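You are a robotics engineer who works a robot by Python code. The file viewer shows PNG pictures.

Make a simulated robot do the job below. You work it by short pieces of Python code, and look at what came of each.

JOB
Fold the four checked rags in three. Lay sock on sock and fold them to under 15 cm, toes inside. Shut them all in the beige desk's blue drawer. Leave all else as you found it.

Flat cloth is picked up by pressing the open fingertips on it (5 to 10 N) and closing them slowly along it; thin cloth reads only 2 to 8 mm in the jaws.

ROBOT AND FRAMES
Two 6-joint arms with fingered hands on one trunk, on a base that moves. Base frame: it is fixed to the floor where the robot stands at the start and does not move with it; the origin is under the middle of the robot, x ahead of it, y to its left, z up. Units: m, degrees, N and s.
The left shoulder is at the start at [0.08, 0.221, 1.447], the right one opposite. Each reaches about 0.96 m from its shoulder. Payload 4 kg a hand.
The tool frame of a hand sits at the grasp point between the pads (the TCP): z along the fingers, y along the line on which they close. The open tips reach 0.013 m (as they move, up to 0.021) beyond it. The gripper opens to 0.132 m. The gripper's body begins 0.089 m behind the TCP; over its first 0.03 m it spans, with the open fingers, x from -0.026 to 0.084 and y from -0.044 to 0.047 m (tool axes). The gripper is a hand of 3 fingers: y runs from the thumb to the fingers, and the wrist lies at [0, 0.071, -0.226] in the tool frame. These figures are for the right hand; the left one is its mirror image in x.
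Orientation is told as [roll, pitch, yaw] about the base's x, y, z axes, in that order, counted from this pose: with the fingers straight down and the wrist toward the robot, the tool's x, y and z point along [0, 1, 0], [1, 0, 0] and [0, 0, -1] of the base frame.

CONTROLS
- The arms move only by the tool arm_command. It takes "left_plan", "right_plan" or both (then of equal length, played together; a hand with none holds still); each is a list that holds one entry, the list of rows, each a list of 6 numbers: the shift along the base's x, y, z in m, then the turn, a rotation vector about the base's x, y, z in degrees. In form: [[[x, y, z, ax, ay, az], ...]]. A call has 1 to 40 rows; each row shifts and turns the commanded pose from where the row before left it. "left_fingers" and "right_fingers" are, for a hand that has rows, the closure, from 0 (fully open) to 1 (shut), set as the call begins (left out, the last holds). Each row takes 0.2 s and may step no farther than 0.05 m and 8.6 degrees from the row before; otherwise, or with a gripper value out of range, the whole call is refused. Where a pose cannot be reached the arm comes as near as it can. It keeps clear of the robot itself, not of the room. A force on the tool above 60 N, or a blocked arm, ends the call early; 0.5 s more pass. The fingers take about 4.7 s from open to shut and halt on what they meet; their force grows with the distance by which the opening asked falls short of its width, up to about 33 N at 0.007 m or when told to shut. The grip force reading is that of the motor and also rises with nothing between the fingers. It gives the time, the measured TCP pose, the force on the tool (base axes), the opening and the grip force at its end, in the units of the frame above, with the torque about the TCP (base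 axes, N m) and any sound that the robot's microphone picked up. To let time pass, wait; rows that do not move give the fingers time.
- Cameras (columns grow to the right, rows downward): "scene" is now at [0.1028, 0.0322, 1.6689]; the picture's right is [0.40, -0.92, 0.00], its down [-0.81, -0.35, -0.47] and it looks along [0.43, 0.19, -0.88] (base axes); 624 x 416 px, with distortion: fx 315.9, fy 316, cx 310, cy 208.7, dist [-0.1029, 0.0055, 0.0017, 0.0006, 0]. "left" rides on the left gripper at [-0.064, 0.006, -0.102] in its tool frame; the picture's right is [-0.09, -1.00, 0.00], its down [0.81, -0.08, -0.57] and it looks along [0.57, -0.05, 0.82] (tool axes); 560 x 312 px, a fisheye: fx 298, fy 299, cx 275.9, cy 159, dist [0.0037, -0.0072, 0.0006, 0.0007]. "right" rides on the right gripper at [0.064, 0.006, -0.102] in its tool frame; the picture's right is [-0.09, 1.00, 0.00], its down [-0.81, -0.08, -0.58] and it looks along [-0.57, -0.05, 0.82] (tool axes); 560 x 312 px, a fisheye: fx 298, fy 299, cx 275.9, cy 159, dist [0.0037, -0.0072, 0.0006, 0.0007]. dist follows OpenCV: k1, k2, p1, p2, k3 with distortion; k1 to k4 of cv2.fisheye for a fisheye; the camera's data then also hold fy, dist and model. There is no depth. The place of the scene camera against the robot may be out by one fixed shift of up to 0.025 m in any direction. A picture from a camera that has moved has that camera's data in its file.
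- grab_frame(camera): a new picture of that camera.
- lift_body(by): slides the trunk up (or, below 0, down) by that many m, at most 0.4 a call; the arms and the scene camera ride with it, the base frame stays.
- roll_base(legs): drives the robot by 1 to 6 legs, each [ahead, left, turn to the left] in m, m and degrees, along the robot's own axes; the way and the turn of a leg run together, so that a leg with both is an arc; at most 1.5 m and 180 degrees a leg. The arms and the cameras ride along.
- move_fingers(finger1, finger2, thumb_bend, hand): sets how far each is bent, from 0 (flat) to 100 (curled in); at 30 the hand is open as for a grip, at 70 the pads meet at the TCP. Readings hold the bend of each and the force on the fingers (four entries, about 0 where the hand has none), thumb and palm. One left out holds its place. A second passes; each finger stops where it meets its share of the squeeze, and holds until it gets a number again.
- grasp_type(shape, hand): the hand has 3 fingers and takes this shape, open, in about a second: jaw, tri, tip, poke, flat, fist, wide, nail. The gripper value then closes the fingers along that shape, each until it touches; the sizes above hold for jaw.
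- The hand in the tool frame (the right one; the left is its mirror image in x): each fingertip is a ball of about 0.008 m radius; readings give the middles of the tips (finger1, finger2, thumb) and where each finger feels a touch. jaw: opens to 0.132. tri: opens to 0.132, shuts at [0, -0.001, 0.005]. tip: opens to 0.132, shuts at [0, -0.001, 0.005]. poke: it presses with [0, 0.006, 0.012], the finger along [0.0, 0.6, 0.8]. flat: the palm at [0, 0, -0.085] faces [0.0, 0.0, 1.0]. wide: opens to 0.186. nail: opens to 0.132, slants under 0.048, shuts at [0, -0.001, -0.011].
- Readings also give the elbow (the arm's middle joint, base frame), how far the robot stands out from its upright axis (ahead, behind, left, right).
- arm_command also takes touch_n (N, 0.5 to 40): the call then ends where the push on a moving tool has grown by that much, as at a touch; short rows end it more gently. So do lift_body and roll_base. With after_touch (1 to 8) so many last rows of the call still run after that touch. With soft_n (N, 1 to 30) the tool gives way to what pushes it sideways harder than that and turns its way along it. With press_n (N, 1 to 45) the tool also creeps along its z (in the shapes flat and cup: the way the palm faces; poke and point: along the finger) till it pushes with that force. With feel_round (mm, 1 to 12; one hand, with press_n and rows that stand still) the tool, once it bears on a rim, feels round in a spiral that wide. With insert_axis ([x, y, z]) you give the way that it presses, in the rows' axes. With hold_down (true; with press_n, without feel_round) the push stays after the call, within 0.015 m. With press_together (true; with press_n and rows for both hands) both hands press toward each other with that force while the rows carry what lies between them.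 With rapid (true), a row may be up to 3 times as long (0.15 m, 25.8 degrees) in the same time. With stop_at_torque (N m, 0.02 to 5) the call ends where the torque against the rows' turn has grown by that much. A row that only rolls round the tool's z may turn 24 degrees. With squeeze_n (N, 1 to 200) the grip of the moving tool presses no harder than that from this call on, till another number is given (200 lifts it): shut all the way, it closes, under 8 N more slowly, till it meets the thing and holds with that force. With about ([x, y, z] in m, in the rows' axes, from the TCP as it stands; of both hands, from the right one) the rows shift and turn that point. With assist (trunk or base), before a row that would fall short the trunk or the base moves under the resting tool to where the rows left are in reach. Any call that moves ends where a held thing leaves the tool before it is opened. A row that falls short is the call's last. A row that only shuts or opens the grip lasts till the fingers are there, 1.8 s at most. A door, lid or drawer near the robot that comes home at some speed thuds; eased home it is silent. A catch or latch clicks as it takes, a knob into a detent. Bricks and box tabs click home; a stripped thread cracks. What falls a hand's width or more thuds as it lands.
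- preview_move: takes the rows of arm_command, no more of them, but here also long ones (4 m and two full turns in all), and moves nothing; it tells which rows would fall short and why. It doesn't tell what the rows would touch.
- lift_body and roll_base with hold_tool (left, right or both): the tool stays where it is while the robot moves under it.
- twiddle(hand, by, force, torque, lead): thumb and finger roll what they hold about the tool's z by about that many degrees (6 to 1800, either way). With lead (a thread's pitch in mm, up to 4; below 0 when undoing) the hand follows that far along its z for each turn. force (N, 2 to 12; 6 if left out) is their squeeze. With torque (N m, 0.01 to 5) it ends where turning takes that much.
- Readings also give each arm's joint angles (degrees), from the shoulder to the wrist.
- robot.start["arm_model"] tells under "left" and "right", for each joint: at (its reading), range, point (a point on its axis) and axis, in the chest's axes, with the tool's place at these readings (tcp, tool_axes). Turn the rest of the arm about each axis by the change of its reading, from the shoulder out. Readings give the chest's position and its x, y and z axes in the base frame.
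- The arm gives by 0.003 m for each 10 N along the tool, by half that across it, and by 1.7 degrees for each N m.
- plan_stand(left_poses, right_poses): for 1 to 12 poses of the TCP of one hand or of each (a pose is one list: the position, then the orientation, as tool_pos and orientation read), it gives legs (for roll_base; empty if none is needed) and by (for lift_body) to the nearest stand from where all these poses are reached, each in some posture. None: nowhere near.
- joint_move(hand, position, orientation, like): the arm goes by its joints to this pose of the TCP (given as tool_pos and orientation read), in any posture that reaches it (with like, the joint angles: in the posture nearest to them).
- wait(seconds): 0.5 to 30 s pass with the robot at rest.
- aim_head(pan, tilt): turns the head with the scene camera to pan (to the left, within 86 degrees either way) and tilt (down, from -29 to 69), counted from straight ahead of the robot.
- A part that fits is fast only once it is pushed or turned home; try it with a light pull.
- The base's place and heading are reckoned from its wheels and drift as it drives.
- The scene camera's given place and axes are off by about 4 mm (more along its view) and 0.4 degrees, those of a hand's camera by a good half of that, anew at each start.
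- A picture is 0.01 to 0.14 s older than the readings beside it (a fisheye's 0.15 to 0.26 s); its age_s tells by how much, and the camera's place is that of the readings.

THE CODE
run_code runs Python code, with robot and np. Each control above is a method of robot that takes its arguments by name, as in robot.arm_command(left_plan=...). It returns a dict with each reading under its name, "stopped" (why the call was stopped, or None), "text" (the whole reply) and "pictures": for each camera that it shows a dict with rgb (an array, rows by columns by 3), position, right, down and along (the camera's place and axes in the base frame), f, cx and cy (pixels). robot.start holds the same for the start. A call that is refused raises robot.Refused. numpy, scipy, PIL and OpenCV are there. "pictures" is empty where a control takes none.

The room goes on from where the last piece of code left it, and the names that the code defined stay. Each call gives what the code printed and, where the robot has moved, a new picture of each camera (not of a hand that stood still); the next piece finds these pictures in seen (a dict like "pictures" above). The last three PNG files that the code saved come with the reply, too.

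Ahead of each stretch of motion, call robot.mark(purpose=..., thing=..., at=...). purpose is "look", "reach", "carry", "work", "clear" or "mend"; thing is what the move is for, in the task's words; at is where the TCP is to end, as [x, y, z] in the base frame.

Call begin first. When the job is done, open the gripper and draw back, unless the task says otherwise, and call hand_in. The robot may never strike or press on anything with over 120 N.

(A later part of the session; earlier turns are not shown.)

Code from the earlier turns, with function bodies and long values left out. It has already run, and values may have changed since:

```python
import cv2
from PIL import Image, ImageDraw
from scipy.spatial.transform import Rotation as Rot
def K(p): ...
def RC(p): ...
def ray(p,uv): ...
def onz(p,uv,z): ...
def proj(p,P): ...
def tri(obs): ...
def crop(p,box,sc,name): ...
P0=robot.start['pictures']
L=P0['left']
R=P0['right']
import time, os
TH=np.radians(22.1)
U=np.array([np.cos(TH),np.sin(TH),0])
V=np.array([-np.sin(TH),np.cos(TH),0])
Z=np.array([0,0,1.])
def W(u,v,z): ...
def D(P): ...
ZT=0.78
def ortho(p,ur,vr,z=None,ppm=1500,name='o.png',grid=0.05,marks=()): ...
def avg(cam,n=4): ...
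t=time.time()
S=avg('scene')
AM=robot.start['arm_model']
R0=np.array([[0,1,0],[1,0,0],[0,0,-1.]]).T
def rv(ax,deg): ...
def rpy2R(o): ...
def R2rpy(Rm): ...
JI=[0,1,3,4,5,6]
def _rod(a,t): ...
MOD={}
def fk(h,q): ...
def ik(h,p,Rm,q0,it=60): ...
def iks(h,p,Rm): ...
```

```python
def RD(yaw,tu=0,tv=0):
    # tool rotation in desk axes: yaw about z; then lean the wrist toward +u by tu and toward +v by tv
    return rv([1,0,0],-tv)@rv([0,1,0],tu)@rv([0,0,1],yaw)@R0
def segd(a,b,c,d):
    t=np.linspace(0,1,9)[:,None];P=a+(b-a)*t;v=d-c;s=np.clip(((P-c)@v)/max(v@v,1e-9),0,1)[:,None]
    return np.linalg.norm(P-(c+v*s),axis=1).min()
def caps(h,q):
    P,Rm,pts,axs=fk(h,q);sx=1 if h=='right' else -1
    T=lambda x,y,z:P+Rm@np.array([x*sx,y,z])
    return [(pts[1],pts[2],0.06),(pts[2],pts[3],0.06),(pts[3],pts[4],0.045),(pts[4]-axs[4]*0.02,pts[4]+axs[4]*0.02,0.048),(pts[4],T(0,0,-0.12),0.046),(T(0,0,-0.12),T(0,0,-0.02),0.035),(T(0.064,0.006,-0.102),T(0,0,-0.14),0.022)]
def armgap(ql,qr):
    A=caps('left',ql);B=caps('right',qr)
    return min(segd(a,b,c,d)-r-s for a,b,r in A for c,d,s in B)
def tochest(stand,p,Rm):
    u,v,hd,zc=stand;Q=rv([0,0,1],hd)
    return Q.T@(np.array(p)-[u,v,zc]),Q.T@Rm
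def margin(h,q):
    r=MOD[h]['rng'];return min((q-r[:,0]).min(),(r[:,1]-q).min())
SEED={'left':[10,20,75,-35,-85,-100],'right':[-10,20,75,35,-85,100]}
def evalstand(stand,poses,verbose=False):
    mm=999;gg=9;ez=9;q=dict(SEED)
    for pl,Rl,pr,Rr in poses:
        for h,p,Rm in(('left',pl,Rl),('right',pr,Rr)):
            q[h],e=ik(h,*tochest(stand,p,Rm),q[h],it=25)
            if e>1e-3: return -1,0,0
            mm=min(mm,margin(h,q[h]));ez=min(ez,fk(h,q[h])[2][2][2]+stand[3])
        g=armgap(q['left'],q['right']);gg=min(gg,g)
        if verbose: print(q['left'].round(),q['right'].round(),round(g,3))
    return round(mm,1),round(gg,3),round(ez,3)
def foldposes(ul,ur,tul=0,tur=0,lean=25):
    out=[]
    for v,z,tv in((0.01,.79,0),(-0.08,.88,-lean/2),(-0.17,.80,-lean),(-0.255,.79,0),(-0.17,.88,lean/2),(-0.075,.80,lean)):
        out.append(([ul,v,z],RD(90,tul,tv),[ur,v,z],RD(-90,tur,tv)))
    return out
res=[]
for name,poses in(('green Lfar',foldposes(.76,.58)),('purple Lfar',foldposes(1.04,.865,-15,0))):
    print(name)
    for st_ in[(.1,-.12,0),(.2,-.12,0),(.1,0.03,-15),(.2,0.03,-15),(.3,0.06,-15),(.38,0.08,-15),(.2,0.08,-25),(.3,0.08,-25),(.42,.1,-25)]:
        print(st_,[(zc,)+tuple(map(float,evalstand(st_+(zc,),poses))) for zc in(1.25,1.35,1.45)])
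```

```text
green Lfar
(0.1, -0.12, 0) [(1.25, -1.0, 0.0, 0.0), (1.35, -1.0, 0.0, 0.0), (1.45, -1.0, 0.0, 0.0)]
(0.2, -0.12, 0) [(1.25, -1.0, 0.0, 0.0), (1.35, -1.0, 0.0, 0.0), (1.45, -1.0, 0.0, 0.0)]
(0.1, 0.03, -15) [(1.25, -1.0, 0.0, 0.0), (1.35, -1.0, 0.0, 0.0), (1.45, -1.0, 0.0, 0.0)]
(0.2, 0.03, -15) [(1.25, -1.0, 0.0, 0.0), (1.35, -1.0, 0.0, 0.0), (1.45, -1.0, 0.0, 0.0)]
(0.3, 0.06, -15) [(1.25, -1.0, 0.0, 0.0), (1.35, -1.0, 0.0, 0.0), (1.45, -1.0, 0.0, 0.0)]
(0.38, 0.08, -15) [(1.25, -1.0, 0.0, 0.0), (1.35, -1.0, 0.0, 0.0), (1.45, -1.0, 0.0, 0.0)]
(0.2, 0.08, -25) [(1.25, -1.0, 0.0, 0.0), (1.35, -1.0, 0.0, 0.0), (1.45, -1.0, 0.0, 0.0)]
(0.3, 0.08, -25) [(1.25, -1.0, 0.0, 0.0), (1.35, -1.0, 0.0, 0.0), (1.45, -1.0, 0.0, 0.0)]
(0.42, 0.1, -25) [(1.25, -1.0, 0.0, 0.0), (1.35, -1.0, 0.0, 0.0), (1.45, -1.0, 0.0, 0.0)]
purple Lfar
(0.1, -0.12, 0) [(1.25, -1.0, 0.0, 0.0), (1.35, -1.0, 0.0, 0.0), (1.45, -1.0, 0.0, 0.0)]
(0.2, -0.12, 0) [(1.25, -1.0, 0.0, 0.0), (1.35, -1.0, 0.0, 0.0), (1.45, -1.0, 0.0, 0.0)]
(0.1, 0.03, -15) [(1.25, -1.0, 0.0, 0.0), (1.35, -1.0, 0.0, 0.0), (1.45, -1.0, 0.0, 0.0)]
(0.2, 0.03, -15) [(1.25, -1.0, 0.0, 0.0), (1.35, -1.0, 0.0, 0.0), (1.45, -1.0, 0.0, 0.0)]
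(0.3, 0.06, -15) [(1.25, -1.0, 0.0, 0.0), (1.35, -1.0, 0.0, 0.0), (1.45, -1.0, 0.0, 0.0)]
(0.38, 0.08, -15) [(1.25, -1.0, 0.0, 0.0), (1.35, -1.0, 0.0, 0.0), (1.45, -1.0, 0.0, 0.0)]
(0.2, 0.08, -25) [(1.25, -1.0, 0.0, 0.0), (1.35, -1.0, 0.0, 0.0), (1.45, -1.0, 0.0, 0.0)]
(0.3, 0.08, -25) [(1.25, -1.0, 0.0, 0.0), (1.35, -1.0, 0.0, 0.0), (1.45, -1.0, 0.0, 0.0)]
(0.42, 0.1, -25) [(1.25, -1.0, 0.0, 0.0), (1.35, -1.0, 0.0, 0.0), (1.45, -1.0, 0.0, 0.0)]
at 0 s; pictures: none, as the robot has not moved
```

```python
stand=(.2,-.12,0,1.35)
for pl,Rl,pr,Rr in foldposes(.76,.58):
    o=[]
    for h,p,Rm in(('left',pl,Rl),('right',pr,Rr)):
        q,e=ik(h,*tochest(stand,p,Rm),SEED[h]);o+=[q.round(),round(e,4)]
    print(pl,o)
for lean in(0,15):
  for name,poses in(('green Lfar',foldposes(.76,.58,lean=lean)),('purple Lfar',foldposes(1.04,.865,-15,0,lean=lean))):
    print(name,lean)
    for st_ in[(.1,-.12,0),(.2,-.12,0),(.1,0.03,-15),(.2,0.03,-15),(.3,0.06,-15),(.38,0.08,-15),(.2,0.08,-25),(.3,0.08,-25),(.42,.1,-25)]:
        print(st_,[(zc,)+tuple(map(float,evalstand(st_+(zc,),poses))) for zc in(1.25,1.35,1.45)])
```

```text
[0.76, 0.01, 0.79] [array([  -6.,   32.,   64.,   40.,  -91., -172.]), np.float64(0.4906), array([-43.,   5.,  97.,  29., -75., 132.]), np.float64(0.0)]
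[0.76, -0.08, 0.88] [array([ -21.,   32.,   78.,   26.,  -99., -172.]), np.float64(0.3867), array([-26.,  -5., 120.,  46., -87., 125.]), np.float64(0.0)]
[0.76, -0.17, 0.8] [array([ -33.,   43.,   43.,   13.,  -78., -172.]), np.float64(0.3636), array([ -2., -12., 108.,  65., -91.,  97.]), np.float64(0.0)]
[0.76, -0.255, 0.79] [array([ -31.,   44.,   42.,   37.,  -68., -172.]), np.float64(0.4154), array([ -3., -12., 115.,  40., -98., 101.]), np.float64(0.0)]
[0.76, -0.17, 0.88] [array([ -19.,   31.,   78.,   49.,  -87., -172.]), np.float64(0.3939), array([ -27.,   -2.,  123.,   25., -106.,  127.]), np.float64(0.0001)]
[0.76, -0.075, 0.8] [array([  -4.,   37.,   51.,   65.,  -86., -172.]), np.float64(0.5396), array([-45.,   7.,  98.,  11., -94., 136.]), np.float64(0.0)]
green Lfar 0
(0.1, -0.12, 0) [(1.25, -1.0, 0.0, 0.0), (1.35, -1.0, 0.0, 0.0), (1.45, -1.0, 0.0, 0.0)]
(0.2, -0.12, 0) [(1.25, -1.0, 0.0, 0.0), (1.35, -1.0, 0.0, 0.0), (1.45, -1.0, 0.0, 0.0)]
(0.1, 0.03, -15) [(1.25, -1.0, 0.0, 0.0), (1.35, -1.0, 0.0, 0.0), (1.45, -1.0, 0.0, 0.0)]
(0.2, 0.03, -15) [(1.25, -1.0, 0.0, 0.0), (1.35, -1.0, 0.0, 0.0), (1.45, -1.0, 0.0, 0.0)]
(0.3, 0.06, -15) [(1.25, -1.0, 0.0, 0.0), (1.35, -1.0, 0.0, 0.0), (1.45, -1.0, 0.0, 0.0)]
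(0.38, 0.08, -15) [(1.25, -1.0, 0.0, 0.0), (1.35, -1.0, 0.0, 0.0), (1.45, -1.0, 0.0, 0.0)]
(0.2, 0.08, -25) [(1.25, -1.0, 0.0, 0.0), (1.35, -1.0, 0.0, 0.0), (1.45, -1.0, 0.0, 0.0)]
(0.3, 0.08, -25) [(1.25, -1.0, 0.0, 0.0), (1.35, -1.0, 0.0, 0.0), (1.45, -1.0, 0.0, 0.0)]
(0.42, 0.1, -25) [(1.25, -1.0, 0.0, 0.0), (1.35, -1.0, 0.0, 0.0), (1.45, -1.0, 0.0, 0.0)]
purple Lfar 0
(0.1, -0.12, 0) [(1.25, -1.0, 0.0, 0.0), (1.35, -1.0, 0.0, 0.0), (1.45, -1.0, 0.0, 0.0)]
(0.2, -0.12, 0) [(1.25, -1.0, 0.0, 0.0), (1.35, -1.0, 0.0, 0.0), (1.45, -1.0, 0.0, 0.0)]
(0.1, 0.03, -15) [(1.25, -1.0, 0.0, 0.0), (1.35, -1.0, 0.0, 0.0), (1.45, -1.0, 0.0, 0.0)]
(0.2, 0.03, -15) [(1.25, -1.0, 0.0, 0.0), (1.35, -1.0, 0.0, 0.0), (1.45, -1.0, 0.0, 0.0)]
(0.3, 0.06, -15) [(1.25, -1.0, 0.0, 0.0), (1.35, -1.0, 0.0, 0.0), (1.45, -1.0, 0.0, 0.0)]
(0.38, 0.08, -15) [(1.25, -1.0, 0.0, 0.0), (1.35, -1.0, 0.0, 0.0), (1.45, -1.0, 0.0, 0.0)]
(0.2, 0.08, -25) [(1.25, -1.0, 0.0, 0.0), (1.35, -1.0, 0.0, 0.0), (1.45, -1.0, 0.0, 0.0)]
(0.3, 0.08, -25) [(1.25, -1.0, 0.0, 0.0), (1.35, -1.0, 0.0, 0.0), (1.45, -1.0, 0.0, 0.0)]
(0.42, 0.1, -25) [(1.25, -1.0, 0.0, 0.0), (1.35, -1.0, 0.0, 0.0), (1.45, -1.0, 0.0, 0.0)]
green Lfar 15
(0.1, -0.12, 0) [(1.25, -1.0, 0.0, 0.0), (1.35, -1.0, 0.0, 0.0), (1.45, -1.0, 0.0, 0.0)]
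(0.2, -0.12, 0) [(1.25, -1.0, 0.0, 0.0), (1.35, -1.0, 0.0, 0.0), (1.45, -1.0, 0.0, 0.0)]
(0.1, 0.03, -15) [(1.25, -1.0, 0.0, 0.0), (1.35, -1.0, 0.0, 0.0), (1.45, -1.0, 0.0, 0.0)]
(0.2, 0.03, -15) [(1.25, -1.0, 0.0, 0.0), (1.35, -1.0, 0.0, 0.0), (1.45, -1.0, 0.0, 0.0)]
(0.3, 0.06, -15) [(1.25, -1.0, 0.0, 0.0), (1.35, -1.0, 0.0, 0.0), (1.45, -1.0, 0.0, 0.0)]
(0.38, 0.08, -15) [(1.25, -1.0, 0.0, 0.0), (1.35, -1.0, 0.0, 0.0), (1.45, -1.0, 0.0, 0.0)]
(0.2, 0.08, -25) [(1.25, -1.0, 0.0, 0.0), (1.35, -1.0, 0.0, 0.0), (1.45, -1.0, 0.0, 0.0)]
(0.3, 0.08, -25) [(1.25, -1.0, 0.0, 0.0), (1.35, -1.0, 0.0, 0.0), (1.45, -1.0, 0.0, 0.0)]
(0.42, 0.1, -25) [(1.25, -1.0, 0.0, 0.0), (1.35, -1.0, 0.0, 0.0), (1.45, -1.0, 0.0, 0.0)]
purple Lfar 15
(0.1, -0.12, 0) [(1.25, -1.0, 0.0, 0.0), (1.35, -1.0, 0.0, 0.0), (1.45, -1.0, 0.0, 0.0)]
(0.2, -0.12, 0) [(1.25, -1.0, 0.0, 0.0), (1.35, -1.0, 0.0, 0.0), (1.45, -1.0, 0.0, 0.0)]
(0.1, 0.03, -15) [(1.25, -1.0, 0.0, 0.0), (1.35, -1.0, 0.0, 0.0), (1.45, -1.0, 0.0, 0.0)]
(0.2, 0.03, -15) [(1.25, -1.0, 0.0, 0.0), (1.35, -1.0, 0.0, 0.0), (1.45, -1.0, 0.0, 0.0)]
(0.3, 0.06, -15) [(1.25, -1.0, 0.0, 0.0), (1.35, -1.0, 0.0, 0.0), (1.45, -1.0, 0.0, 0.0)]
(0.38, 0.08, -15) [(1.25, -1.0, 0.0, 0.0), (1.35, -1.0, 0.0, 0.0), (1.45, -1.0, 0.0, 0.0)]
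(0.2, 0.08, -25) [(1.25, -1.0, 0.0, 0.0), (1.35, -1.0, 0.0, 0.0), (1.45, -1.0, 0.0, 0.0)]
(0.3, 0.08, -25) [(1.25, -1.0, 0.0, 0.0), (1.35, -1.0, 0.0, 0.0), (1.45, -1.0, 0.0, 0.0)]
(0.42, 0.1, -25) [(1.25, -1.0, 0.0, 0.0), (1.35, -1.0, 0.0, 0.0), (1.45, -1.0, 0.0, 0.0)]
at 0 s; pictures: none, as the robot has not moved
```

```python
SEED['left']=list(SEED['right'])
for lean in(0,25):
  for name,poses in(('green Lfar',foldposes(.76,.58,lean=lean)),('purple Lfar',foldposes(1.04,.865,-15,0,lean=lean))):
    print(name,lean)
    for st_ in[(.1,-.12,0),(.2,-.12,0),(.1,0.03,-15),(.2,0.03,-15),(.3,0.06,-15),(.38,0.08,-15),(.2,0.08,-25),(.3,0.08,-25),(.42,.1,-25)]:
        print(st_,[(zc,)+tuple(map(float,evalstand(st_+(zc,),poses))) for zc in(1.25,1.35,1.45)])
```

```text
green Lfar 0
(0.1, -0.12, 0) [(1.25, 0.8, -0.006, 0.883), (1.35, -1.0, 0.0, 0.0), (1.45, -1.0, 0.0, 0.0)]
(0.2, -0.12, 0) [(1.25, -1.0, 0.0, 0.0), (1.35, 13.9, 0.01, 0.973), (1.45, 27.6, 0.037, 1.073)]
(0.1, 0.03, -15) [(1.25, -1.0, 0.0, 0.0), (1.35, -1.0, 0.0, 0.0), (1.45, -1.0, 0.0, 0.0)]
(0.2, 0.03, -15) [(1.25, -1.0, 0.0, 0.0), (1.35, 0.0, 0.049, 0.974), (1.45, -1.0, 0.0, 0.0)]
(0.3, 0.06, -15) [(1.25, -1.0, 0.0, 0.0), (1.35, -1.0, 0.0, 0.0), (1.45, 7.8, 0.049, 1.075)]
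(0.38, 0.08, -15) [(1.25, -1.0, 0.0, 0.0), (1.35, -1.0, 0.0, 0.0), (1.45, 3.1, 0.05, 1.074)]
(0.2, 0.08, -25) [(1.25, -1.0, 0.0, 0.0), (1.35, -1.0, 0.0, 0.0), (1.45, -1.0, 0.0, 0.0)]
(0.3, 0.08, -25) [(1.25, -1.0, 0.0, 0.0), (1.35, -1.0, 0.0, 0.0), (1.45, 5.9, 0.05, 1.073)]
(0.42, 0.1, -25) [(1.25, -1.0, 0.0, 0.0), (1.35, -1.0, 0.0, 0.0), (1.45, 0.0, 0.049, 1.074)]
purple Lfar 0
(0.1, -0.12, 0) [(1.25, -1.0, 0.0, 0.0), (1.35, -1.0, 0.0, 0.0), (1.45, -1.0, 0.0, 0.0)]
(0.2, -0.12, 0) [(1.25, -1.0, 0.0, 0.0), (1.35, -1.0, 0.0, 0.0), (1.45, -1.0, 0.0, 0.0)]
(0.1, 0.03, -15) [(1.25, -1.0, 0.0, 0.0), (1.35, -1.0, 0.0, 0.0), (1.45, -1.0, 0.0, 0.0)]
(0.2, 0.03, -15) [(1.25, -1.0, 0.0, 0.0), (1.35, -1.0, 0.0, 0.0), (1.45, -1.0, 0.0, 0.0)]
(0.3, 0.06, -15) [(1.25, -1.0, 0.0, 0.0), (1.35, -1.0, 0.0, 0.0), (1.45, -1.0, 0.0, 0.0)]
(0.38, 0.08, -15) [(1.25, -1.0, 0.0, 0.0), (1.35, -1.0, 0.0, 0.0), (1.45, -1.0, 0.0, 0.0)]
(0.2, 0.08, -25) [(1.25, -1.0, 0.0, 0.0), (1.35, -1.0, 0.0, 0.0), (1.45, -1.0, 0.0, 0.0)]
(0.3, 0.08, -25) [(1.25, 0.0, 0.013, 0.936), (1.35, -1.0, 0.0, 0.0), (1.45, -1.0, 0.0, 0.0)]
(0.42, 0.1, -25) [(1.25, -1.0, 0.0, 0.0), (1.35, -1.0, 0.0, 0.0), (1.45, -1.0, 0.0, 0.0)]
green Lfar 25
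(0.1, -0.12, 0) [(1.25, -1.0, 0.0, 0.0), (1.35, -1.0, 0.0, 0.0), (1.45, -1.0, 0.0, 0.0)]
(0.2, -0.12, 0) [(1.25, -1.0, 0.0, 0.0), (1.35, 9.1, 0.01, 0.973), (1.45, 24.8, 0.017, 1.073)]
(0.1, 0.03, -15) [(1.25, -1.0, 0.0, 0.0), (1.35, -1.0, 0.0, 0.0), (1.45, -1.0, 0.0, 0.0)]
(0.2, 0.03, -15) [(1.25, -1.0, 0.0, 0.0), (1.35, -1.0, 0.0, 0.0), (1.45, -1.0, 0.0, 0.0)]
(0.3, 0.06, -15) [(1.25, -1.0, 0.0, 0.0), (1.35, -1.0, 0.0, 0.0), (1.45, 2.8, 0.049, 1.074)]
(0.38, 0.08, -15) [(1.25, -1.0, 0.0, 0.0), (1.35, -1.0, 0.0, 0.0), (1.45, -1.0, 0.0, 0.0)]
(0.2, 0.08, -25) [(1.25, -1.0, 0.0, 0.0), (1.35, -1.0, 0.0, 0.0), (1.45, -1.0, 0.0, 0.0)]
(0.3, 0.08, -25) [(1.25, -1.0, 0.0, 0.0), (1.35, -1.0, 0.0, 0.0), (1.45, 3.2, 0.05, 1.073)]
(0.42, 0.1, -25) [(1.25, -1.0, 0.0, 0.0), (1.35, -1.0, 0.0, 0.0), (1.45, -1.0, 0.0, 0.0)]
purple Lfar 25
(0.1, -0.12, 0) [(1.25, -1.0, 0.0, 0.0), (1.35, -1.0, 0.0, 0.0), (1.45, -1.0, 0.0, 0.0)]
(0.2, -0.12, 0) [(1.25, -1.0, 0.0, 0.0), (1.35, -1.0, 0.0, 0.0), (1.45, -1.0, 0.0, 0.0)]
(0.1, 0.03, -15) [(1.25, -1.0, 0.0, 0.0), (1.35, -1.0, 0.0, 0.0), (1.45, -1.0, 0.0, 0.0)]
(0.2, 0.03, -15) [(1.25, -1.0, 0.0, 0.0), (1.35, -1.0, 0.0, 0.0), (1.45, -1.0, 0.0, 0.0)]
(0.3, 0.06, -15) [(1.25, -1.0, 0.0, 0.0), (1.35, -1.0, 0.0, 0.0), (1.45, -1.0, 0.0, 0.0)]
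(0.38, 0.08, -15) [(1.25, -1.0, 0.0, 0.0), (1.35, -1.0, 0.0, 0.0), (1.45, -1.0, 0.0, 0.0)]
(0.2, 0.08, -25) [(1.25, -1.0, 0.0, 0.0), (1.35, -1.0, 0.0, 0.0), (1.45, -1.0, 0.0, 0.0)]
(0.3, 0.08, -25) [(1.25, -1.0, 0.0, 0.0), (1.35, -1.0, 0.0, 0.0), (1.45, -1.0, 0.0, 0.0)]
(0.42, 0.1, -25) [(1.25, -1.0, 0.0, 0.0), (1.35, -1.0, 0.0, 0.0), (1.45, -1.0, 0.0, 0.0)]
at 0 s; pictures: none, as the robot has not moved
```

```python
for lean in(0,20):
  print('green Rfar',lean)
  for st_ in[(.15,-.12,0),(.2,-.12,0),(.2,-.05,0),(.15,0.05,0),(.2,0.05,0),(.25,0.05,0),(.2,-.2,10)]:
        print(st_,[(zc,)+tuple(map(float,evalstand(st_+(zc,),foldposes(.58,.76,lean=lean)))) for zc in(1.35,1.40,1.45,1.5)])
  print('purple Rfar',lean)
  for st_ in[(.4,.04,0),(.45,0.04,0),(.5,0.04,0),(.45,0.06,8)]:
        print(st_,[(zc,)+tuple(map(float,evalstand(st_+(zc,),foldposes(.865,1.04,0,-12,lean=lean)))) for zc in(1.35,1.40,1.45,1.5)])
  print('purple Lfar',lean)
  for st_ in[(.45,0.04,0),(.5,0.04,0),(.45,0.06,-10),(.5,0.06,-10),(.48,0.08,-18)]:
        print(st_,[(zc,)+tuple(map(float,evalstand(st_+(zc,),foldposes(1.04,.865,-12,0,lean=lean)))) for zc in(1.35,1.40,1.45,1.5)])
```

```text
green Rfar 0
(0.15, -0.12, 0) [(1.35, 13.8, 0.016, 0.974), (1.4, 20.4, 0.031, 1.024), (1.45, -1.0, 0.0, 0.0), (1.5, -1.0, 0.0, 0.0)]
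(0.2, -0.12, 0) [(1.35, 14.7, 0.009, 0.973), (1.4, 21.1, 0.026, 1.024), (1.45, 27.4, 0.036, 1.074), (1.5, -1.0, 0.0, 0.0)]
(0.2, -0.05, 0) [(1.35, 9.7, -0.016, 0.974), (1.4, 15.6, -0.001, 1.023), (1.45, 21.7, 0.005, 1.074), (1.5, 25.0, 0.019, 1.124)]
(0.15, 0.05, 0) [(1.35, 5.9, -0.041, 0.978), (1.4, 11.7, -0.035, 1.028), (1.45, 15.1, -0.014, 1.078), (1.5, -1.0, 0.0, 0.0)]
(0.2, 0.05, 0) [(1.35, 2.5, -0.052, 0.974), (1.4, 8.2, -0.042, 1.024), (1.45, 14.3, -0.035, 1.074), (1.5, -1.0, 0.0, 0.0)]
(0.25, 0.05, 0) [(1.35, -1.0, 0.0, 0.0), (1.4, 5.6, -0.047, 1.025), (1.45, 11.7, -0.047, 1.074), (1.5, 18.1, -0.027, 1.124)]
(0.2, -0.2, 10) [(1.35, 7.4, 0.029, 0.973), (1.4, 13.9, 0.048, 1.023), (1.45, 20.3, 0.049, 1.073), (1.5, -1.0, 0.0, 0.0)]
purple Rfar 0
(0.4, 0.04, 0) [(1.35, 15.0, -0.017, 0.983), (1.4, 20.8, -0.007, 1.033), (1.45, -1.0, 0.0, 0.0), (1.5, -1.0, 0.0, 0.0)]
(0.45, 0.04, 0) [(1.35, 11.9, -0.025, 0.976), (1.4, 17.7, -0.012, 1.025), (1.45, 23.8, -0.01, 1.076), (1.5, -1.0, 0.0, 0.0)]
(0.5, 0.04, 0) [(1.35, 9.5, -0.032, 0.973), (1.4, 15.5, -0.019, 1.023), (1.45, 21.6, -0.017, 1.073), (1.5, 21.8, -0.011, 1.124)]
(0.45, 0.06, 8) [(1.35, 7.9, -0.037, 0.982), (1.4, 13.8, -0.024, 1.032), (1.45, -1.0, 0.0, 0.0), (1.5, -1.0, 0.0, 0.0)]
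purple Lfar 0
(0.45, 0.04, 0) [(1.35, -1.0, 0.0, 0.0), (1.4, -1.0, 0.0, 0.0), (1.45, -1.0, 0.0, 0.0), (1.5, -1.0, 0.0, 0.0)]
(0.5, 0.04, 0) [(1.35, -1.0, 0.0, 0.0), (1.4, -1.0, 0.0, 0.0), (1.45, -1.0, 0.0, 0.0), (1.5, -1.0, 0.0, 0.0)]
(0.45, 0.06, -10) [(1.35, -1.0, 0.0, 0.0), (1.4, -1.0, 0.0, 0.0), (1.45, -1.0, 0.0, 0.0), (1.5, -1.0, 0.0, 0.0)]
(0.5, 0.06, -10) [(1.35, -1.0, 0.0, 0.0), (1.4, 2.1, 0.02, 1.023), (1.45, -1.0, 0.0, 0.0), (1.5, -1.0, 0.0, 0.0)]
(0.48, 0.08, -18) [(1.35, -1.0, 0.0, 0.0), (1.4, 2.1, 0.02, 1.025), (1.45, -1.0, 0.0, 0.0), (1.5, -1.0, 0.0, 0.0)]
green Rfar 20
(0.15, -0.12, 0) [(1.35, 10.2, 0.014, 0.974), (1.4, 17.6, 0.028, 1.024), (1.45, -1.0, 0.0, 0.0), (1.5, -1.0, 0.0, 0.0)]
(0.2, -0.12, 0) [(1.35, 10.8, 0.009, 0.974), (1.4, 18.5, 0.025, 1.023), (1.45, 26.1, 0.028, 1.073), (1.5, -1.0, 0.0, 0.0)]
(0.2, -0.05, 0) [(1.35, 8.2, -0.016, 0.974), (1.4, 14.8, -0.0, 1.024), (1.45, 21.8, -0.003, 1.074), (1.5, 25.0, 0.008, 1.123)]
(0.15, 0.05, 0) [(1.35, 5.8, -0.041, 0.978), (1.4, 12.3, -0.041, 1.028), (1.45, 15.3, -0.019, 1.078), (1.5, -1.0, 0.0, 0.0)]
(0.2, 0.05, 0) [(1.35, 2.2, -0.053, 0.974), (1.4, 8.8, -0.042, 1.024), (1.45, 15.7, -0.045, 1.074), (1.5, -1.0, 0.0, 0.0)]
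(0.25, 0.05, 0) [(1.35, -1.0, 0.0, 0.0), (1.4, 6.3, -0.047, 1.024), (1.45, 13.2, -0.053, 1.074), (1.5, 20.4, -0.04, 1.123)]
(0.2, -0.2, 10) [(1.35, 5.3, 0.029, 0.973), (1.4, 12.8, 0.048, 1.023), (1.45, 20.1, 0.05, 1.073), (1.5, -1.0, 0.0, 0.0)]
purple Rfar 20
(0.4, 0.04, 0) [(1.35, 14.7, -0.017, 0.983), (1.4, 21.3, -0.009, 1.033), (1.45, -1.0, 0.0, 0.0), (1.5, -1.0, 0.0, 0.0)]
(0.45, 0.04, 0) [(1.35, 11.5, -0.025, 0.976), (1.4, 18.2, -0.011, 1.025), (1.45, 25.1, -0.017, 1.076), (1.5, -1.0, 0.0, 0.0)]
(0.5, 0.04, 0) [(1.35, 9.2, -0.032, 0.973), (1.4, 16.1, -0.019, 1.023), (1.45, 23.1, -0.019, 1.073), (1.5, 22.0, -0.021, 1.124)]
(0.45, 0.06, 8) [(1.35, 8.0, -0.037, 0.982), (1.4, 14.8, -0.024, 1.032), (1.45, -1.0, 0.0, 0.0), (1.5, -1.0, 0.0, 0.0)]
purple Lfar 20
(0.45, 0.04, 0) [(1.35, -1.0, 0.0, 0.0), (1.4, -1.0, 0.0, 0.0), (1.45, -1.0, 0.0, 0.0), (1.5, -1.0, 0.0, 0.0)]
(0.5, 0.04, 0) [(1.35, -1.0, 0.0, 0.0), (1.4, 3.6, 0.019, 1.024), (1.45, -1.0, 0.0, 0.0), (1.5, -1.0, 0.0, 0.0)]
(0.45, 0.06, -10) [(1.35, -1.0, 0.0, 0.0), (1.4, -1.0, 0.0, 0.0), (1.45, -1.0, 0.0, 0.0), (1.5, -1.0, 0.0, 0.0)]
(0.5, 0.06, -10) [(1.35, -1.0, 0.0, 0.0), (1.4, 3.8, 0.02, 1.023), (1.45, -1.0, 0.0, 0.0), (1.5, -1.0, 0.0, 0.0)]
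(0.48, 0.08, -18) [(1.35, -1.0, 0.0, 0.0), (1.4, 3.4, 0.02, 1.026), (1.45, -1.0, 0.0, 0.0), (1.5, -1.0, 0.0, 0.0)]
at 0 s; pictures: none, as the robot has not moved
```

```python
from scipy.spatial.transform import Slerp
from scipy.interpolate import PchipInterpolator
QD=np.array([U,V,Z]).T   # desk -> base
st=dict(robot.start)
def upd(r):
    global st
    for k,v in r.items():
        if k!='pictures': st[k]=v
    return r
def pose(h): return QD.T@np.array(st[h+'_tool_pos']),QD.T@rpy2R(st[h+'_orientation'])
def qnow(h): return np.array(st[h+'_joint angles'])[JI]
def standnow():
    c=QD.T@np.array(st['chest position']);a=QD.T@np.array(st['chest axes'][0])
    return (c[0],c[1],np.degrees(np.arctan2(a[1],a[0])),c[2])
def yl(Rm):
    # yaw, lean_u, lean_v of a tool rotation in desk axes
    w=-Rm[:,2];tu=np.degrees(np.arcsin(w[0]));tv=np.degrees(np.arctan2(w[1],w[2]))
    M=(rv([1,0,0],-tv)@rv([0,1,0],tu)).T@Rm@R0.T
    return np.round([np.degrees(np.arctan2(M[1,0],M[0,0])),tu,tv],1)
def show(r=None):
    if r is not None and r.get('stopped'): print('STOPPED:',r['stopped'])
    for h in('left','right'):
        p,Rm=pose(h)
        print(h[0],p.round(4),yl(Rm),'F',(QD.T@np.array(st[h+'_wrist_force'])).round(1),'w',st[h+'_grip_width'],'g',st[h+'_finger_force'],'q',qnow(h).round())
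    if r is not None:
        for k in r:
            if 'sound' in k or 'heard' in k: print(k,r[k])
def torows(h,seq):
    p,Rm=pose(h);rows=[]
    for p2,R2 in seq:
        rows.append([float(x) for x in np.r_[QD@(np.array(p2)-p),QD@Rot.from_matrix(R2@Rm.T).as_rotvec(degrees=True)]]);p,Rm=np.array(p2),R2
    return rows
def dense(h,wps,n=400):
    p,Rm=pose(h);Ps=[p];Rs=[Rm]
    for w in wps:
        Ps.append(np.array(w[0],float));Rs.append(Rs[-1] if w[1] is None else w[1])
    k=np.arange(len(Ps));t=np.linspace(0,k[-1],n)
    return PchipInterpolator(k,np.array(Ps))(t),Slerp(k,Rot.from_matrix(Rs))(t)
def plan(left=None,right=None,step=0.035,deg=7.0,ease=True):
    # both lists hold the same number of waypoints (pos, rot); they are passed at the same time
    Dn={h:dense(h,w) for h,w in(('left',left),('right',right)) if w}
    ds=np.max([np.maximum(np.linalg.norm(np.diff(P,axis=0),axis=1)/step,np.degrees((Rr[1:]*Rr[:-1].inv()).magnitude())/deg) for P,Rr in Dn.values()],0)+1e-6
    s=np.r_[0,np.cumsum(ds)];T=s[-1]
    if ease and T>1.5:
        n=int(np.ceil(T))+1;w=np.ones(n);w[0]=w[-1]=0.5
    else: n=max(1,int(np.ceil(T)));w=np.ones(n)
    ti=np.interp(np.cumsum(w)/w.sum()*T,s,np.arange(len(s)))
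    out={}
    for h,(P,Rr) in Dn.items():
        sl=Slerp(np.arange(len(P)),Rr);ti=np.clip(ti,0,len(P)-1)
        out[h]=[(np.array([np.interp(t,np.arange(len(P)),P[:,j]) for j in range(3)]),sl(t).as_matrix()) for t in ti]
    return out
def check(pl,stand=None,q0=None,verbose=True):
    stand=stand or standnow();q={h:(q0[h] if q0 else qnow(h)) for h in('left','right')};n=len(next(iter(pl.values())))
    mm={h:999 for h in pl};ee={h:0 for h in pl};jj={h:0 for h in pl};gg=9;wall=0
    Q=rv([0,0,1],stand[2]);o=np.array([stand[0],stand[1],stand[3]])
    for i in range(n):
        for h in pl:
            qq,e=ik(h,*tochest(stand,*pl[h][i]),q[h]);jj[h]=max(jj[h],np.abs(qq-q[h]).max());q[h]=qq
            mm[h]=min(mm[h],margin(h,qq));ee[h]=max(ee[h],e)
            wall=max(wall,max(max((Q@a+o)[0],(Q@b+o)[0])+r for a,b,r in caps(h,qq)))
        gg=min(gg,armgap(q['left'],q['right']))
    if verbose: print('rows',n,{h:dict(margin=round(float(mm[h])),err=round(float(ee[h]),4),jump=round(float(jj[h])),q=q[h].round().tolist()) for h in pl},'gap %.3f max u %.3f'%(gg,wall))
    return q,max(ee.values()),gg
def pv(pl):
    r=robot.preview_move(**{h+'_plan':[torows(h,pl[h])] for h in pl});print(r['text']);return r
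def run(pl,quiet=False,**kw):
    r=upd(robot.arm_command(**{h+'_plan':[torows(h,pl[h])] for h in pl},**kw))
    if not quiet: show(r)
    return r
def mark(purpose,thing,at): robot.mark(purpose=purpose,thing=thing,at=[float(x) for x in QD@np.array(at,float)])
show();print(standnow())
sd=standnow();Qs=rv([0,0,1],sd[2])
def rob(x,y,z): return Qs@np.array([x,y,0])+[sd[0],sd[1],z]
pl=plan(left=[(rob(.25,.32,.80),RD(sd[2]+55)),(rob(.38,.25,.91),RD(sd[2]+95))],right=[(rob(.35,-.07,.81),RD(sd[2]-55)),(rob(.40,-.25,.91),RD(sd[2]-95))])
check(pl);pv(pl)
```

```text
l [0.3475 0.2272 0.7563] [-22.1  -0.2   0.1] F [0. 0. 0.] w 0.1319 g 0.1 q [  28.  -17.   98.  -19. -115.  -31.]
r [ 0.329  -0.0843  0.778 ] [-22.1  -0.   -0. ] F [0. 0. 0.] w 0.1319 g 0.0 q [ -39.    7.   76.   26. -114.   44.]
(np.float64(0.002043975798708673), np.float64(0.0002493249572209792), np.float64(-22.1), np.float64(1.4472))
rows 16 {'left': {'margin': 0, 'err': 0.0733, 'jump': 11, 'q': [19.0, -10.0, 117.0, 42.0, -112.0, 91.0]}, 'right': {'margin': 2, 'err': 0.0, 'jump': 6, 'q': [17.0, -7.0, 114.0, 42.0, -111.0, 92.0]}} gap 0.158 max u 0.533
left hand would fall short: row 2, 3, 4, 5, 6, 7, 8, 9, 10, 11, 12, 13, 14, 15, 16 (row 2: joint 5 at its end (1 is at the shoulder); short by 0.004 m and 5.0 degrees; another posture of the arm reaches the last pose; with assist the robot looks for a place from which the rows are in reach)
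left fingertips at the last pose, as now bent (base frame): [[0.387, 0.325, 0.906], [0.363, 0.323, 0.906], [0.388, 0.176, 0.907]]
right fingertips at the last pose, as now bent (base frame): [[0.406, -0.324, 0.906], [0.383, -0.322, 0.906], [0.408, -0.175, 0.907]]
at 0 s; pictures: scene
```

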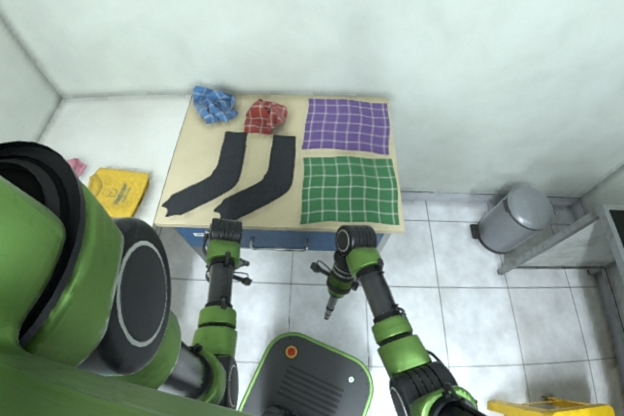

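```python
def fromchest(stand,p,Rm):
    Q=rv([0,0,1],stand[2]);return Q@p+[stand[0],stand[1],stand[3]],Q@Rm
def jway(h,p,Rm,seed=None,n=6,q0=None):
    sd=standnow();q0=qnow(h) if q0 is None else q0
    q1,e=ik(h,*tochest(sd,p,Rm),SEED[h] if seed is None else seed);assert e<1e-3,(h,e,q1)
    out=[fromchest(sd,*fk(h,q0+(q1-q0)*t)[:2]) for t in np.linspace(0,1,n+1)[1:]]
    out[-1]=(np.array(p,float),Rm);return out
wl=jway('left',rob(.39,.25,.90),RD(sd[2]+100));wr=jway('right',rob(.40,-.25,.90),RD(sd[2]-100))
for a,b in zip(wl,wr): print(a[0],yl(a[1]),b[0],yl(b[1]))
pl=plan(left=wl,right=wr);check(pl);pv(pl)
```

```text
[0.3956 0.2146 0.7723] [-5.4 -9.9 -3.2] [ 0.3469 -0.1414  0.795 ] [-39.   -1.4   1.4]
[0.4322 0.2005 0.7933] [ 13.  -15.2  -6.9] [ 0.3525 -0.199   0.8128] [-55.9  -1.6   2.6]
[0.4559 0.1821 0.8167] [ 31.7 -16.2  -9.5] [ 0.3467 -0.254   0.8324] [-72.7  -1.1   3.2]
[0.4671 0.1573 0.8413] [ 49.1 -13.4  -9.5] [ 0.331  -0.3039  0.8534] [-89.4  -0.4   2.9]
[0.4672 0.1247 0.8681] [64.5 -7.7 -6.3] [ 0.3075 -0.3469  0.876 ] [-105.9    0.1    1.8]
[0.4574 0.0852 0.9   ] [77.9 -0.  -0. ] [ 0.2786 -0.3819  0.9   ] [-122.1   -0.    -0. ]
rows 17 {'left': {'margin': 0, 'err': 0.0012, 'jump': 8, 'q': [18.0, -10.0, 115.0, 42.0, -107.0, 94.0]}, 'right': {'margin': 1, 'err': 0.0002, 'jump': 4, 'q': [18.0, -8.0, 114.0, 42.0, -107.0, 94.0]}} gap 0.160 max u 0.543
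every row is in reach
left fingertips at the last pose, as now bent (base frame): [[0.39, 0.326, 0.896], [0.366, 0.321, 0.896], [0.404, 0.177, 0.897]]
right fingertips at the last pose, as now bent (base frame): [[0.4, -0.325, 0.896], [0.376, -0.32, 0.896], [0.414, -0.176, 0.897]]
at 0 s; pictures: scene
```

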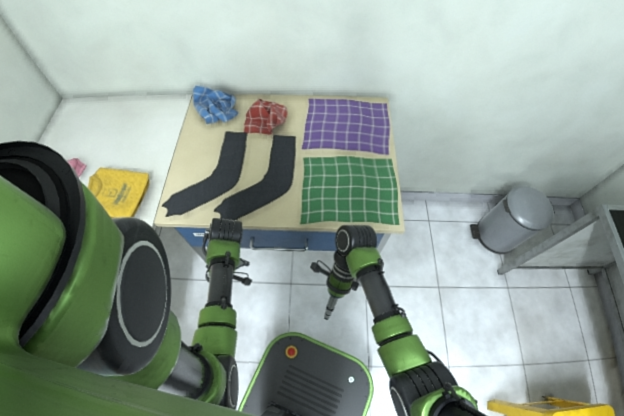

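```python
off=[0.02,0.035,0.04,0.035,0.02,0]
wl2=[(a[0]-[o,0,0],rv([0,1,0],-o*150)@a[1]) for a,o in zip(wl,off)]
pl=plan(left=wl2,right=wr);q,e,g=check(pl);r=pv(pl)
if 'every row' in r['text']:
    mark('reach','green rag',wl2[-1][0])
    t=time.time();r=run(pl,left_fingers=0.62,right_fingers=0.62);print(time.time()-t);print(r['text'])
```

```text
rows 18 {'left': {'margin': 0, 'err': 0.0, 'jump': 8, 'q': [18.0, -10.0, 115.0, 42.0, -107.0, 94.0]}, 'right': {'margin': 1, 'err': 0.0002, 'jump': 4, 'q': [18.0, -8.0, 114.0, 42.0, -107.0, 94.0]}} gap 0.160 max u 0.543
every row is in reach
left fingertips at the last pose, as now bent (base frame): [[0.39, 0.325, 0.895], [0.367, 0.321, 0.895], [0.404, 0.177, 0.896]]
right fingertips at the last pose, as now bent (base frame): [[0.4, -0.324, 0.896], [0.376, -0.32, 0.896], [0.414, -0.175, 0.896]]
l [0.4574 0.0843 0.9001] [77.9  0.2 -0. ] F [-0.1  0.1 -0.5] w 0.0483 g 0.0 q [  18.  -10.  115.   42. -107.   94.]
r [ 0.2787 -0.3824  0.8997] [-122.1    0.    -0.1] F [0.2 0.2 0.1] w 0.05 g 0.0 q [  18.   -8.  114.   42. -107.   94.]
3.1011154651641846
clock: 4.2
left_tool_pos: [0.3921, 0.2502, 0.9001]
left_orientation: [0.2, 0.0, 100.0]
left_wrist_force: [-0.1, 0.1, -0.5]
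left_moment: [-0.03, -0.03, -0.02]
left_grip_width: 0.0483
left_finger_force: 0.0
left_shape: jaw
left_bend: [55.0, 55.0, 56.0]
left_finger forces: [0.0, 0.0, 0.1, 0.1, 0.1, 0.0]
left_fingertips: [[-0.0127, 0.0332, 0.0044], [0.0125, 0.0327, 0.005], [0.0003, -0.0341, 0.0044]]
left_joint angles: [18.3, -9.5, 0.0, 115.1, 41.8, -107.3, 94.0]
left_elbow: [0.057, 0.213, 1.071]
right_tool_pos: [0.4021, -0.2495, 0.8997]
right_orientation: [-0.1, 0.1, -100.0]
right_wrist_force: [0.1, 0.3, 0.1]
right_moment: [-0.06, 0.01, 0.0]
right_grip_width: 0.05
right_finger_force: 0.0
right_shape: jaw
right_bend: [55.0, 55.0, 55.0]
right_finger forces: [0.1, 0.0, 0.1, 0.0, 0.0, 0.1]
right_fingertips: [[0.012, 0.0318, 0.0047], [-0.0124, 0.0324, 0.0053], [0.0002, -0.0328, 0.0039]]
right_joint angles: [17.8, -8.2, 0.0, 113.7, 41.8, -106.8, 94.4]
right_elbow: [0.065, -0.216, 1.071]
left joints allow a turn about the tool's z of: [10.0, -80.0]
right joints allow a turn about the tool's z of: [80.0, -10.0]
trunk travel left (down, up): [-0.7, 0.14]
robot x, y, heading: [-0.0012, -0.0003, 0.0]
stands out: [0.49, 0.29, 0.38, 0.38]
chest position: [0.0019, 0.0, 1.4472]
chest axes: [[1.0, 0.0, -0.0013], [0.0, 1.0, 0.0], [0.0013, 0.0, 1.0]]
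head pan, tilt: [23.7, 61.6]
at 4 s; pictures: scene, right, left
```

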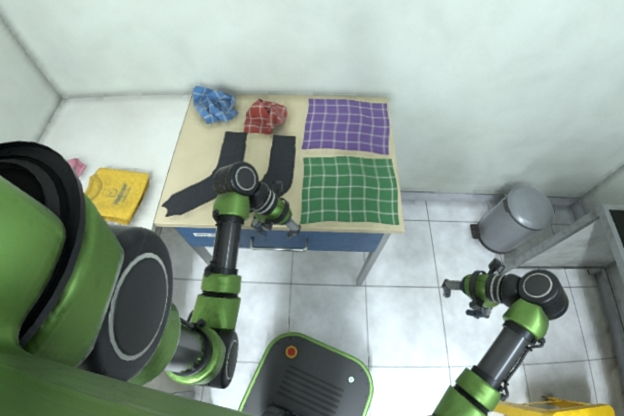

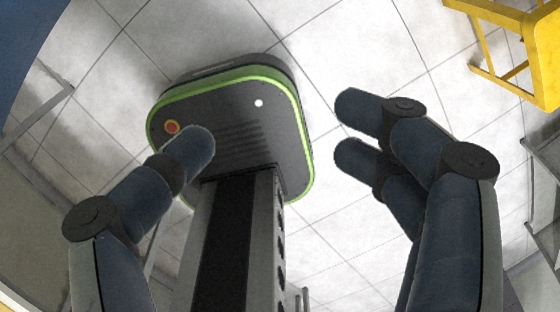

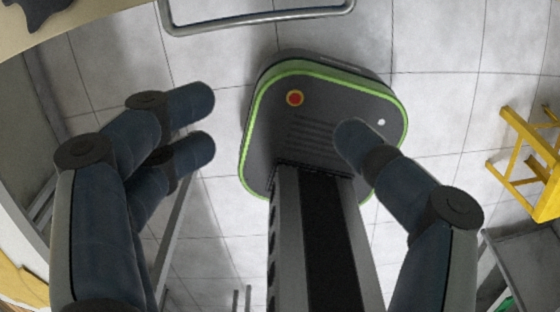

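```python
P1=dict(seen);S1=avg('scene')
print('stool',D(onz(P1['right'],[(471,68),(443,3)],0)),D(onz(P0['right'],[(283,221),(225,240),(311,261)],0)))
print('legs',D(onz(S1,[(359,285)],0)))
crop(P1['left'],(0,0,400,120),4,'l.png');crop(S1,(150,170,410,290),6,'s.png')
crop(S1,(420,250,560,340),8,'a.png')
for h in('left','right'):
    p=np.array(st[h+'_tool_pos']);Rm=rpy2R(st[h+'_orientation'])
    print(h,proj(S1,[p+Rm@np.array(t) for t in st[h+'_fingertips']]),proj(P1[h],[p+Rm@np.array(t) for t in st[h+'_fingertips']]))
```

```text
stool [[-0.3491 -0.8723  0.    ]
 [-0.0541 -0.8664  0.    ]] [[-0.0479 -0.8786  0.    ]
 [-0.3469 -0.8744  0.    ]
 [-0.0571 -1.2134  0.    ]]
legs [[ 0.5517 -0.2588  0.    ]]
left [[268.2676 223.0995]
 [265.6979 231.4409]
 [290.8444 232.7259]] [[197.7826 103.0778]
 [201.6669 154.117 ]
 [354.7986 143.3585]]
right [[475.5838 302.6219]
 [472.2332 311.2597]
 [450.6267 292.7917]] [[354.0059 105.482 ]
 [352.6733 154.8705]
 [201.2598 144.2597]]
at 4 s; pictures: l.png, s.png, a.png
```

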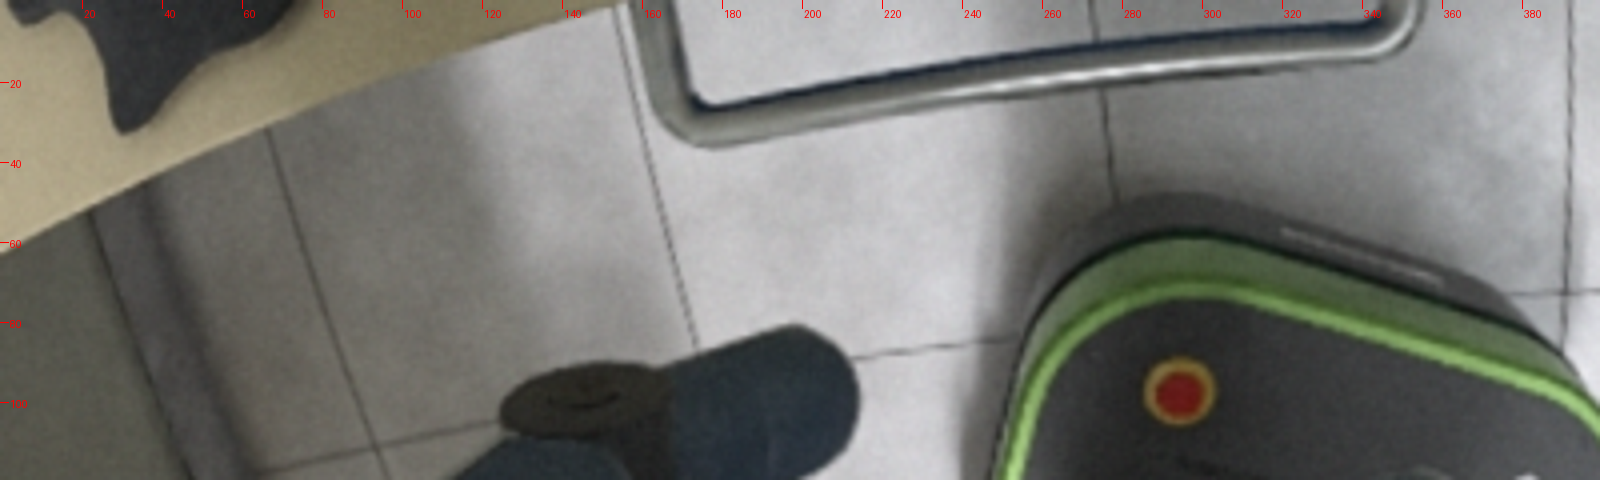

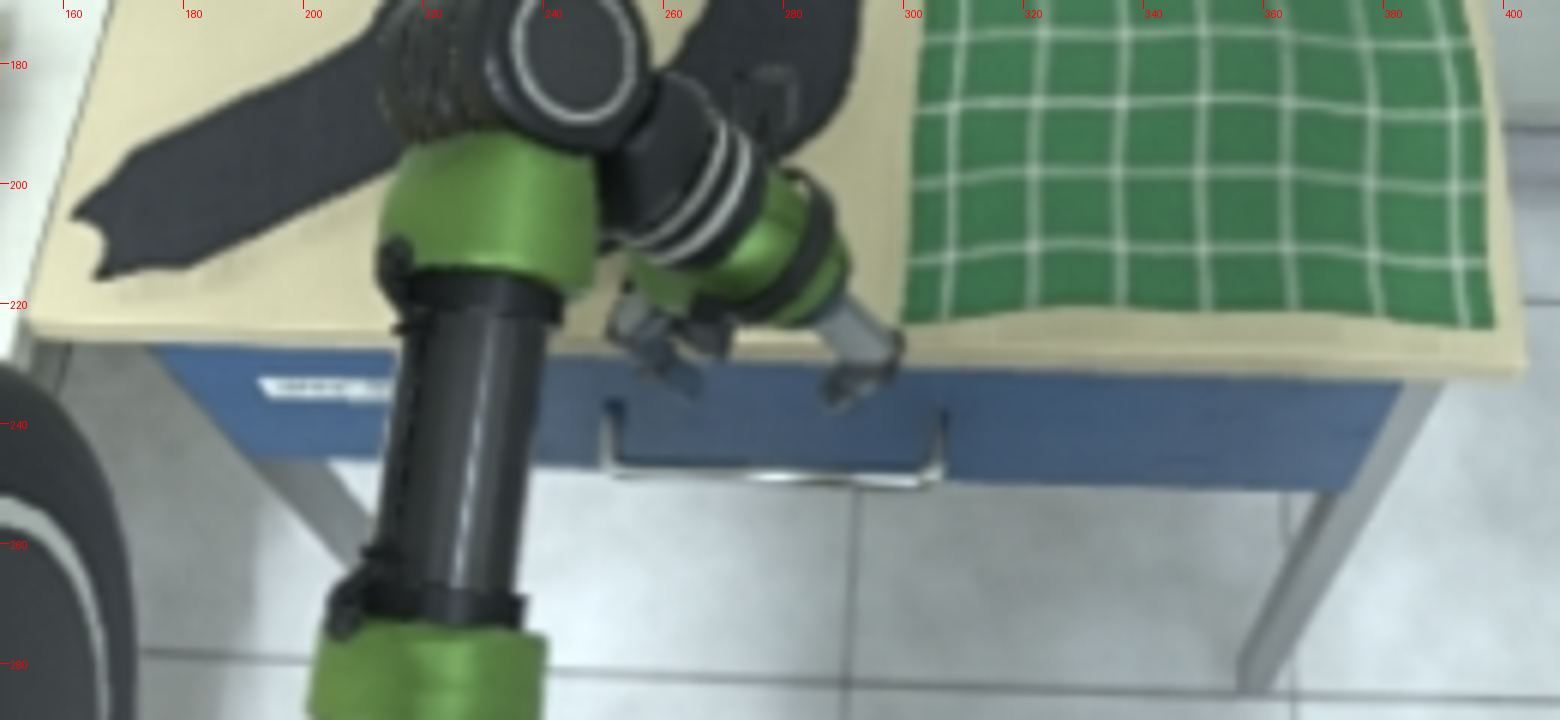

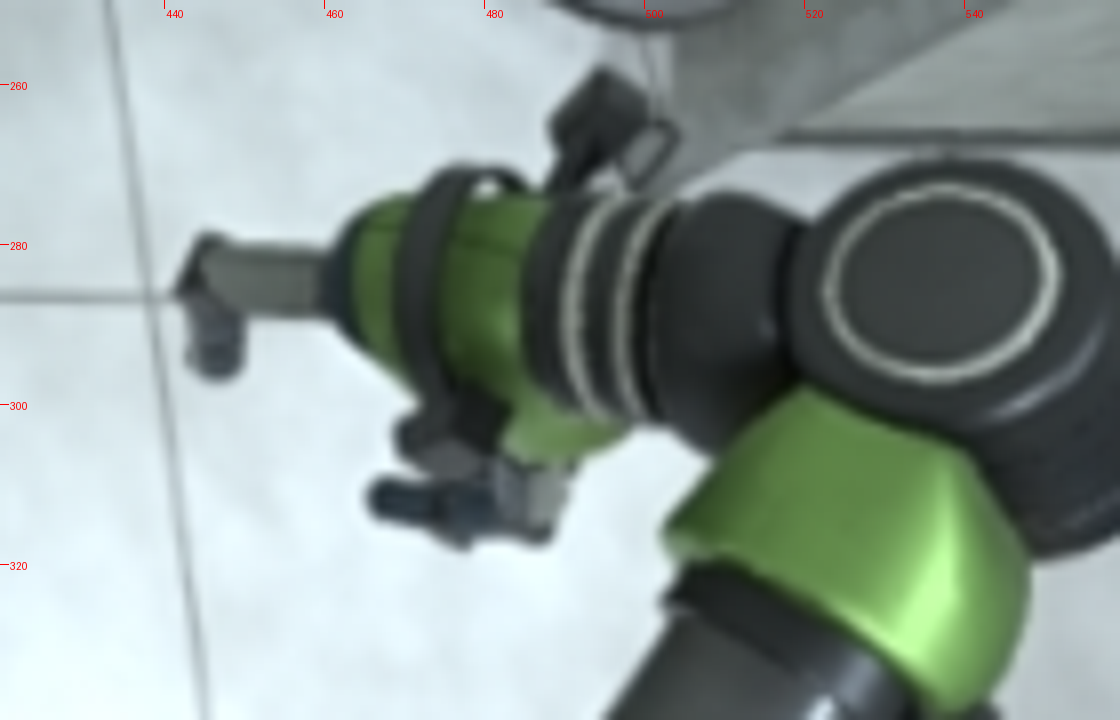

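```python
from scipy.optimize import least_squares
def tipsW(h):
    p=np.array(st[h+'_tool_pos']);Rm=rpy2R(st[h+'_orientation']);return np.array([p+Rm@np.array(t) for t in st[h+'_fingertips']])
CAL=[(dict(S1),tipsW('right')[2],(446.5,293.7)),(dict(S1),tipsW('right')[1],(468.3,311.7)),(dict(S1),tipsW('left')[2],(289.0,234.5)),(dict(S1),tipsW('left')[1],(263.8,233.0))]
btn=tri([(P1['left'],(294.2,97.2)),(P1['right'],(171.5,127))]);wh=tri([(P1['left'],(381,122.3)),(P1['right'],(259,103.3)),(P0['right'],(200,95.3))]);print(btn,wh,proj(S1,[btn[0],wh[0]]))
CAL+= [(dict(S1),btn[0],(290.7,351.4)),(dict(S1),wh[0],(350.8,379.0))]
def shifted(p,d):
    q=dict(p);q['position']=np.array(p['position'])+d[:3]
    M=Rot.from_rotvec(d[3:6]).as_matrix() if len(d)>3 else np.eye(3)
    A=RC(p)@M;q['right'],q['down'],q['along']=A.T;return q
f=lambda d:np.r_[np.concatenate([proj(shifted(p,d),X)[0]-uv for p,X,uv in CAL])/0.5,d[:3]/0.015,d[3:]/0.006]
o=least_squares(f,np.zeros(6));print(o.x,o.fun)
DS=o.x
Sc=shifted(S1,DS)
for n,a,b in(('hl',(251.6,247.4),(172,31)),('hr',(305.6,249.3),(350,10))):
    X,e=tri([(Sc,a),(P1['left'],b)]);print(n,D(X),e)
X,e=tri([(shifted(S,DS),(213.6,210.0)),(P1['left'],(6,6))]);print('toe',D(X),e)
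# desk front edge: heights at which both cameras agree
for z in(0.76,0.77,0.78,0.79,0.8):
    print(z,D(onz(P1['left'],[(0,63),(66,32),(150,1)],z))[:,:2].ravel(),D(onz(Sc,[(200,224.2),(300,226.8)],z))[:,:2].ravel())
```

```text
(array([0.1589, 0.1367, 0.2679]), [0.0015, 0.0015]) (array([ 0.1523, -0.1311,  0.2625]), [0.0045, 0.0004, 0.0047]) [[292.1798 350.1692]
 [352.1556 379.7366]]
[ 0.0015 -0.004   0.0102  0.0006  0.0024  0.0027] [ 0.5966 -0.3953 -0.2669  0.0305 -0.4259 -0.072   0.2136  0.5102  0.4296 -1.6407 -0.5526  1.5028  0.1021 -0.2641  0.6831  0.1034  0.4025  0.4475]
hl [0.4833 0.1876 0.7064] [0.0004, 0.0004]
hr [0.4811 0.0089 0.7067] [0.0001, 0.0001]
toe [0.5665 0.3023 0.8044] [0.0012, 0.0012]
0.76 [0.5199 0.3922 0.5189 0.2761 0.5203 0.1814] [0.5378 0.355  0.537  0.0279]
0.77 [0.5199 0.3793 0.5189 0.2679 0.5203 0.1771] [0.5332 0.351  0.5323 0.0274]
0.78 [0.52   0.3663 0.519  0.2597 0.5204 0.1728] [0.5285 0.347  0.5276 0.027 ]
0.79 [0.52   0.3534 0.5191 0.2515 0.5204 0.1685] [0.5238 0.343  0.523  0.0265]
0.8 [0.5201 0.3404 0.5192 0.2433 0.5204 0.1642] [0.5191 0.339  0.5183 0.0261]
at 4 s; pictures: none, as the robot has not moved
```

```python
ZT=0.80
mark('reach','green rag',(0.59,0.13,0.90))
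r=upd(robot.roll_base(legs=[[0.22,-0.08,22.1]]));show(r);print(standnow(),st['robot x, y, heading'])
r=upd(robot.aim_head(pan=0,tilt=60))
def scene(n=4): return shifted_cal(avg('scene',n))
CAMOFF=RC(S1).T@DS[:3]
def shifted_cal(p):
    # the fitted offset is taken as fixed to the head
    return shifted(p,np.r_[RC(p)@CAMOFF,DS[3:]])
S2=scene();ortho(S2,(0.42,1.2),(-0.38,0.62))
```

```text
l [0.5926 0.1228 0.9002] [99.2  0.1  0. ] F [ 0.   0.  -0.1] w 0.0483 g 0.0 q [  18.  -10.  115.   42. -107.   94.]
r [ 0.5959 -0.3767  0.9003] [-100.8    0.1   -0. ] F [ 0.6 -0.4  0.2] w 0.05 g 0.0 q [  18.   -8.  114.   42. -107.   94.]
(np.float64(0.19889490955891856), np.float64(-0.12231580008956164), np.float64(-0.7284497585869779), np.float64(1.4472)) [0.231, -0.0406, 21.4]
at 8 s; pictures: scene, right, left, o.png
```

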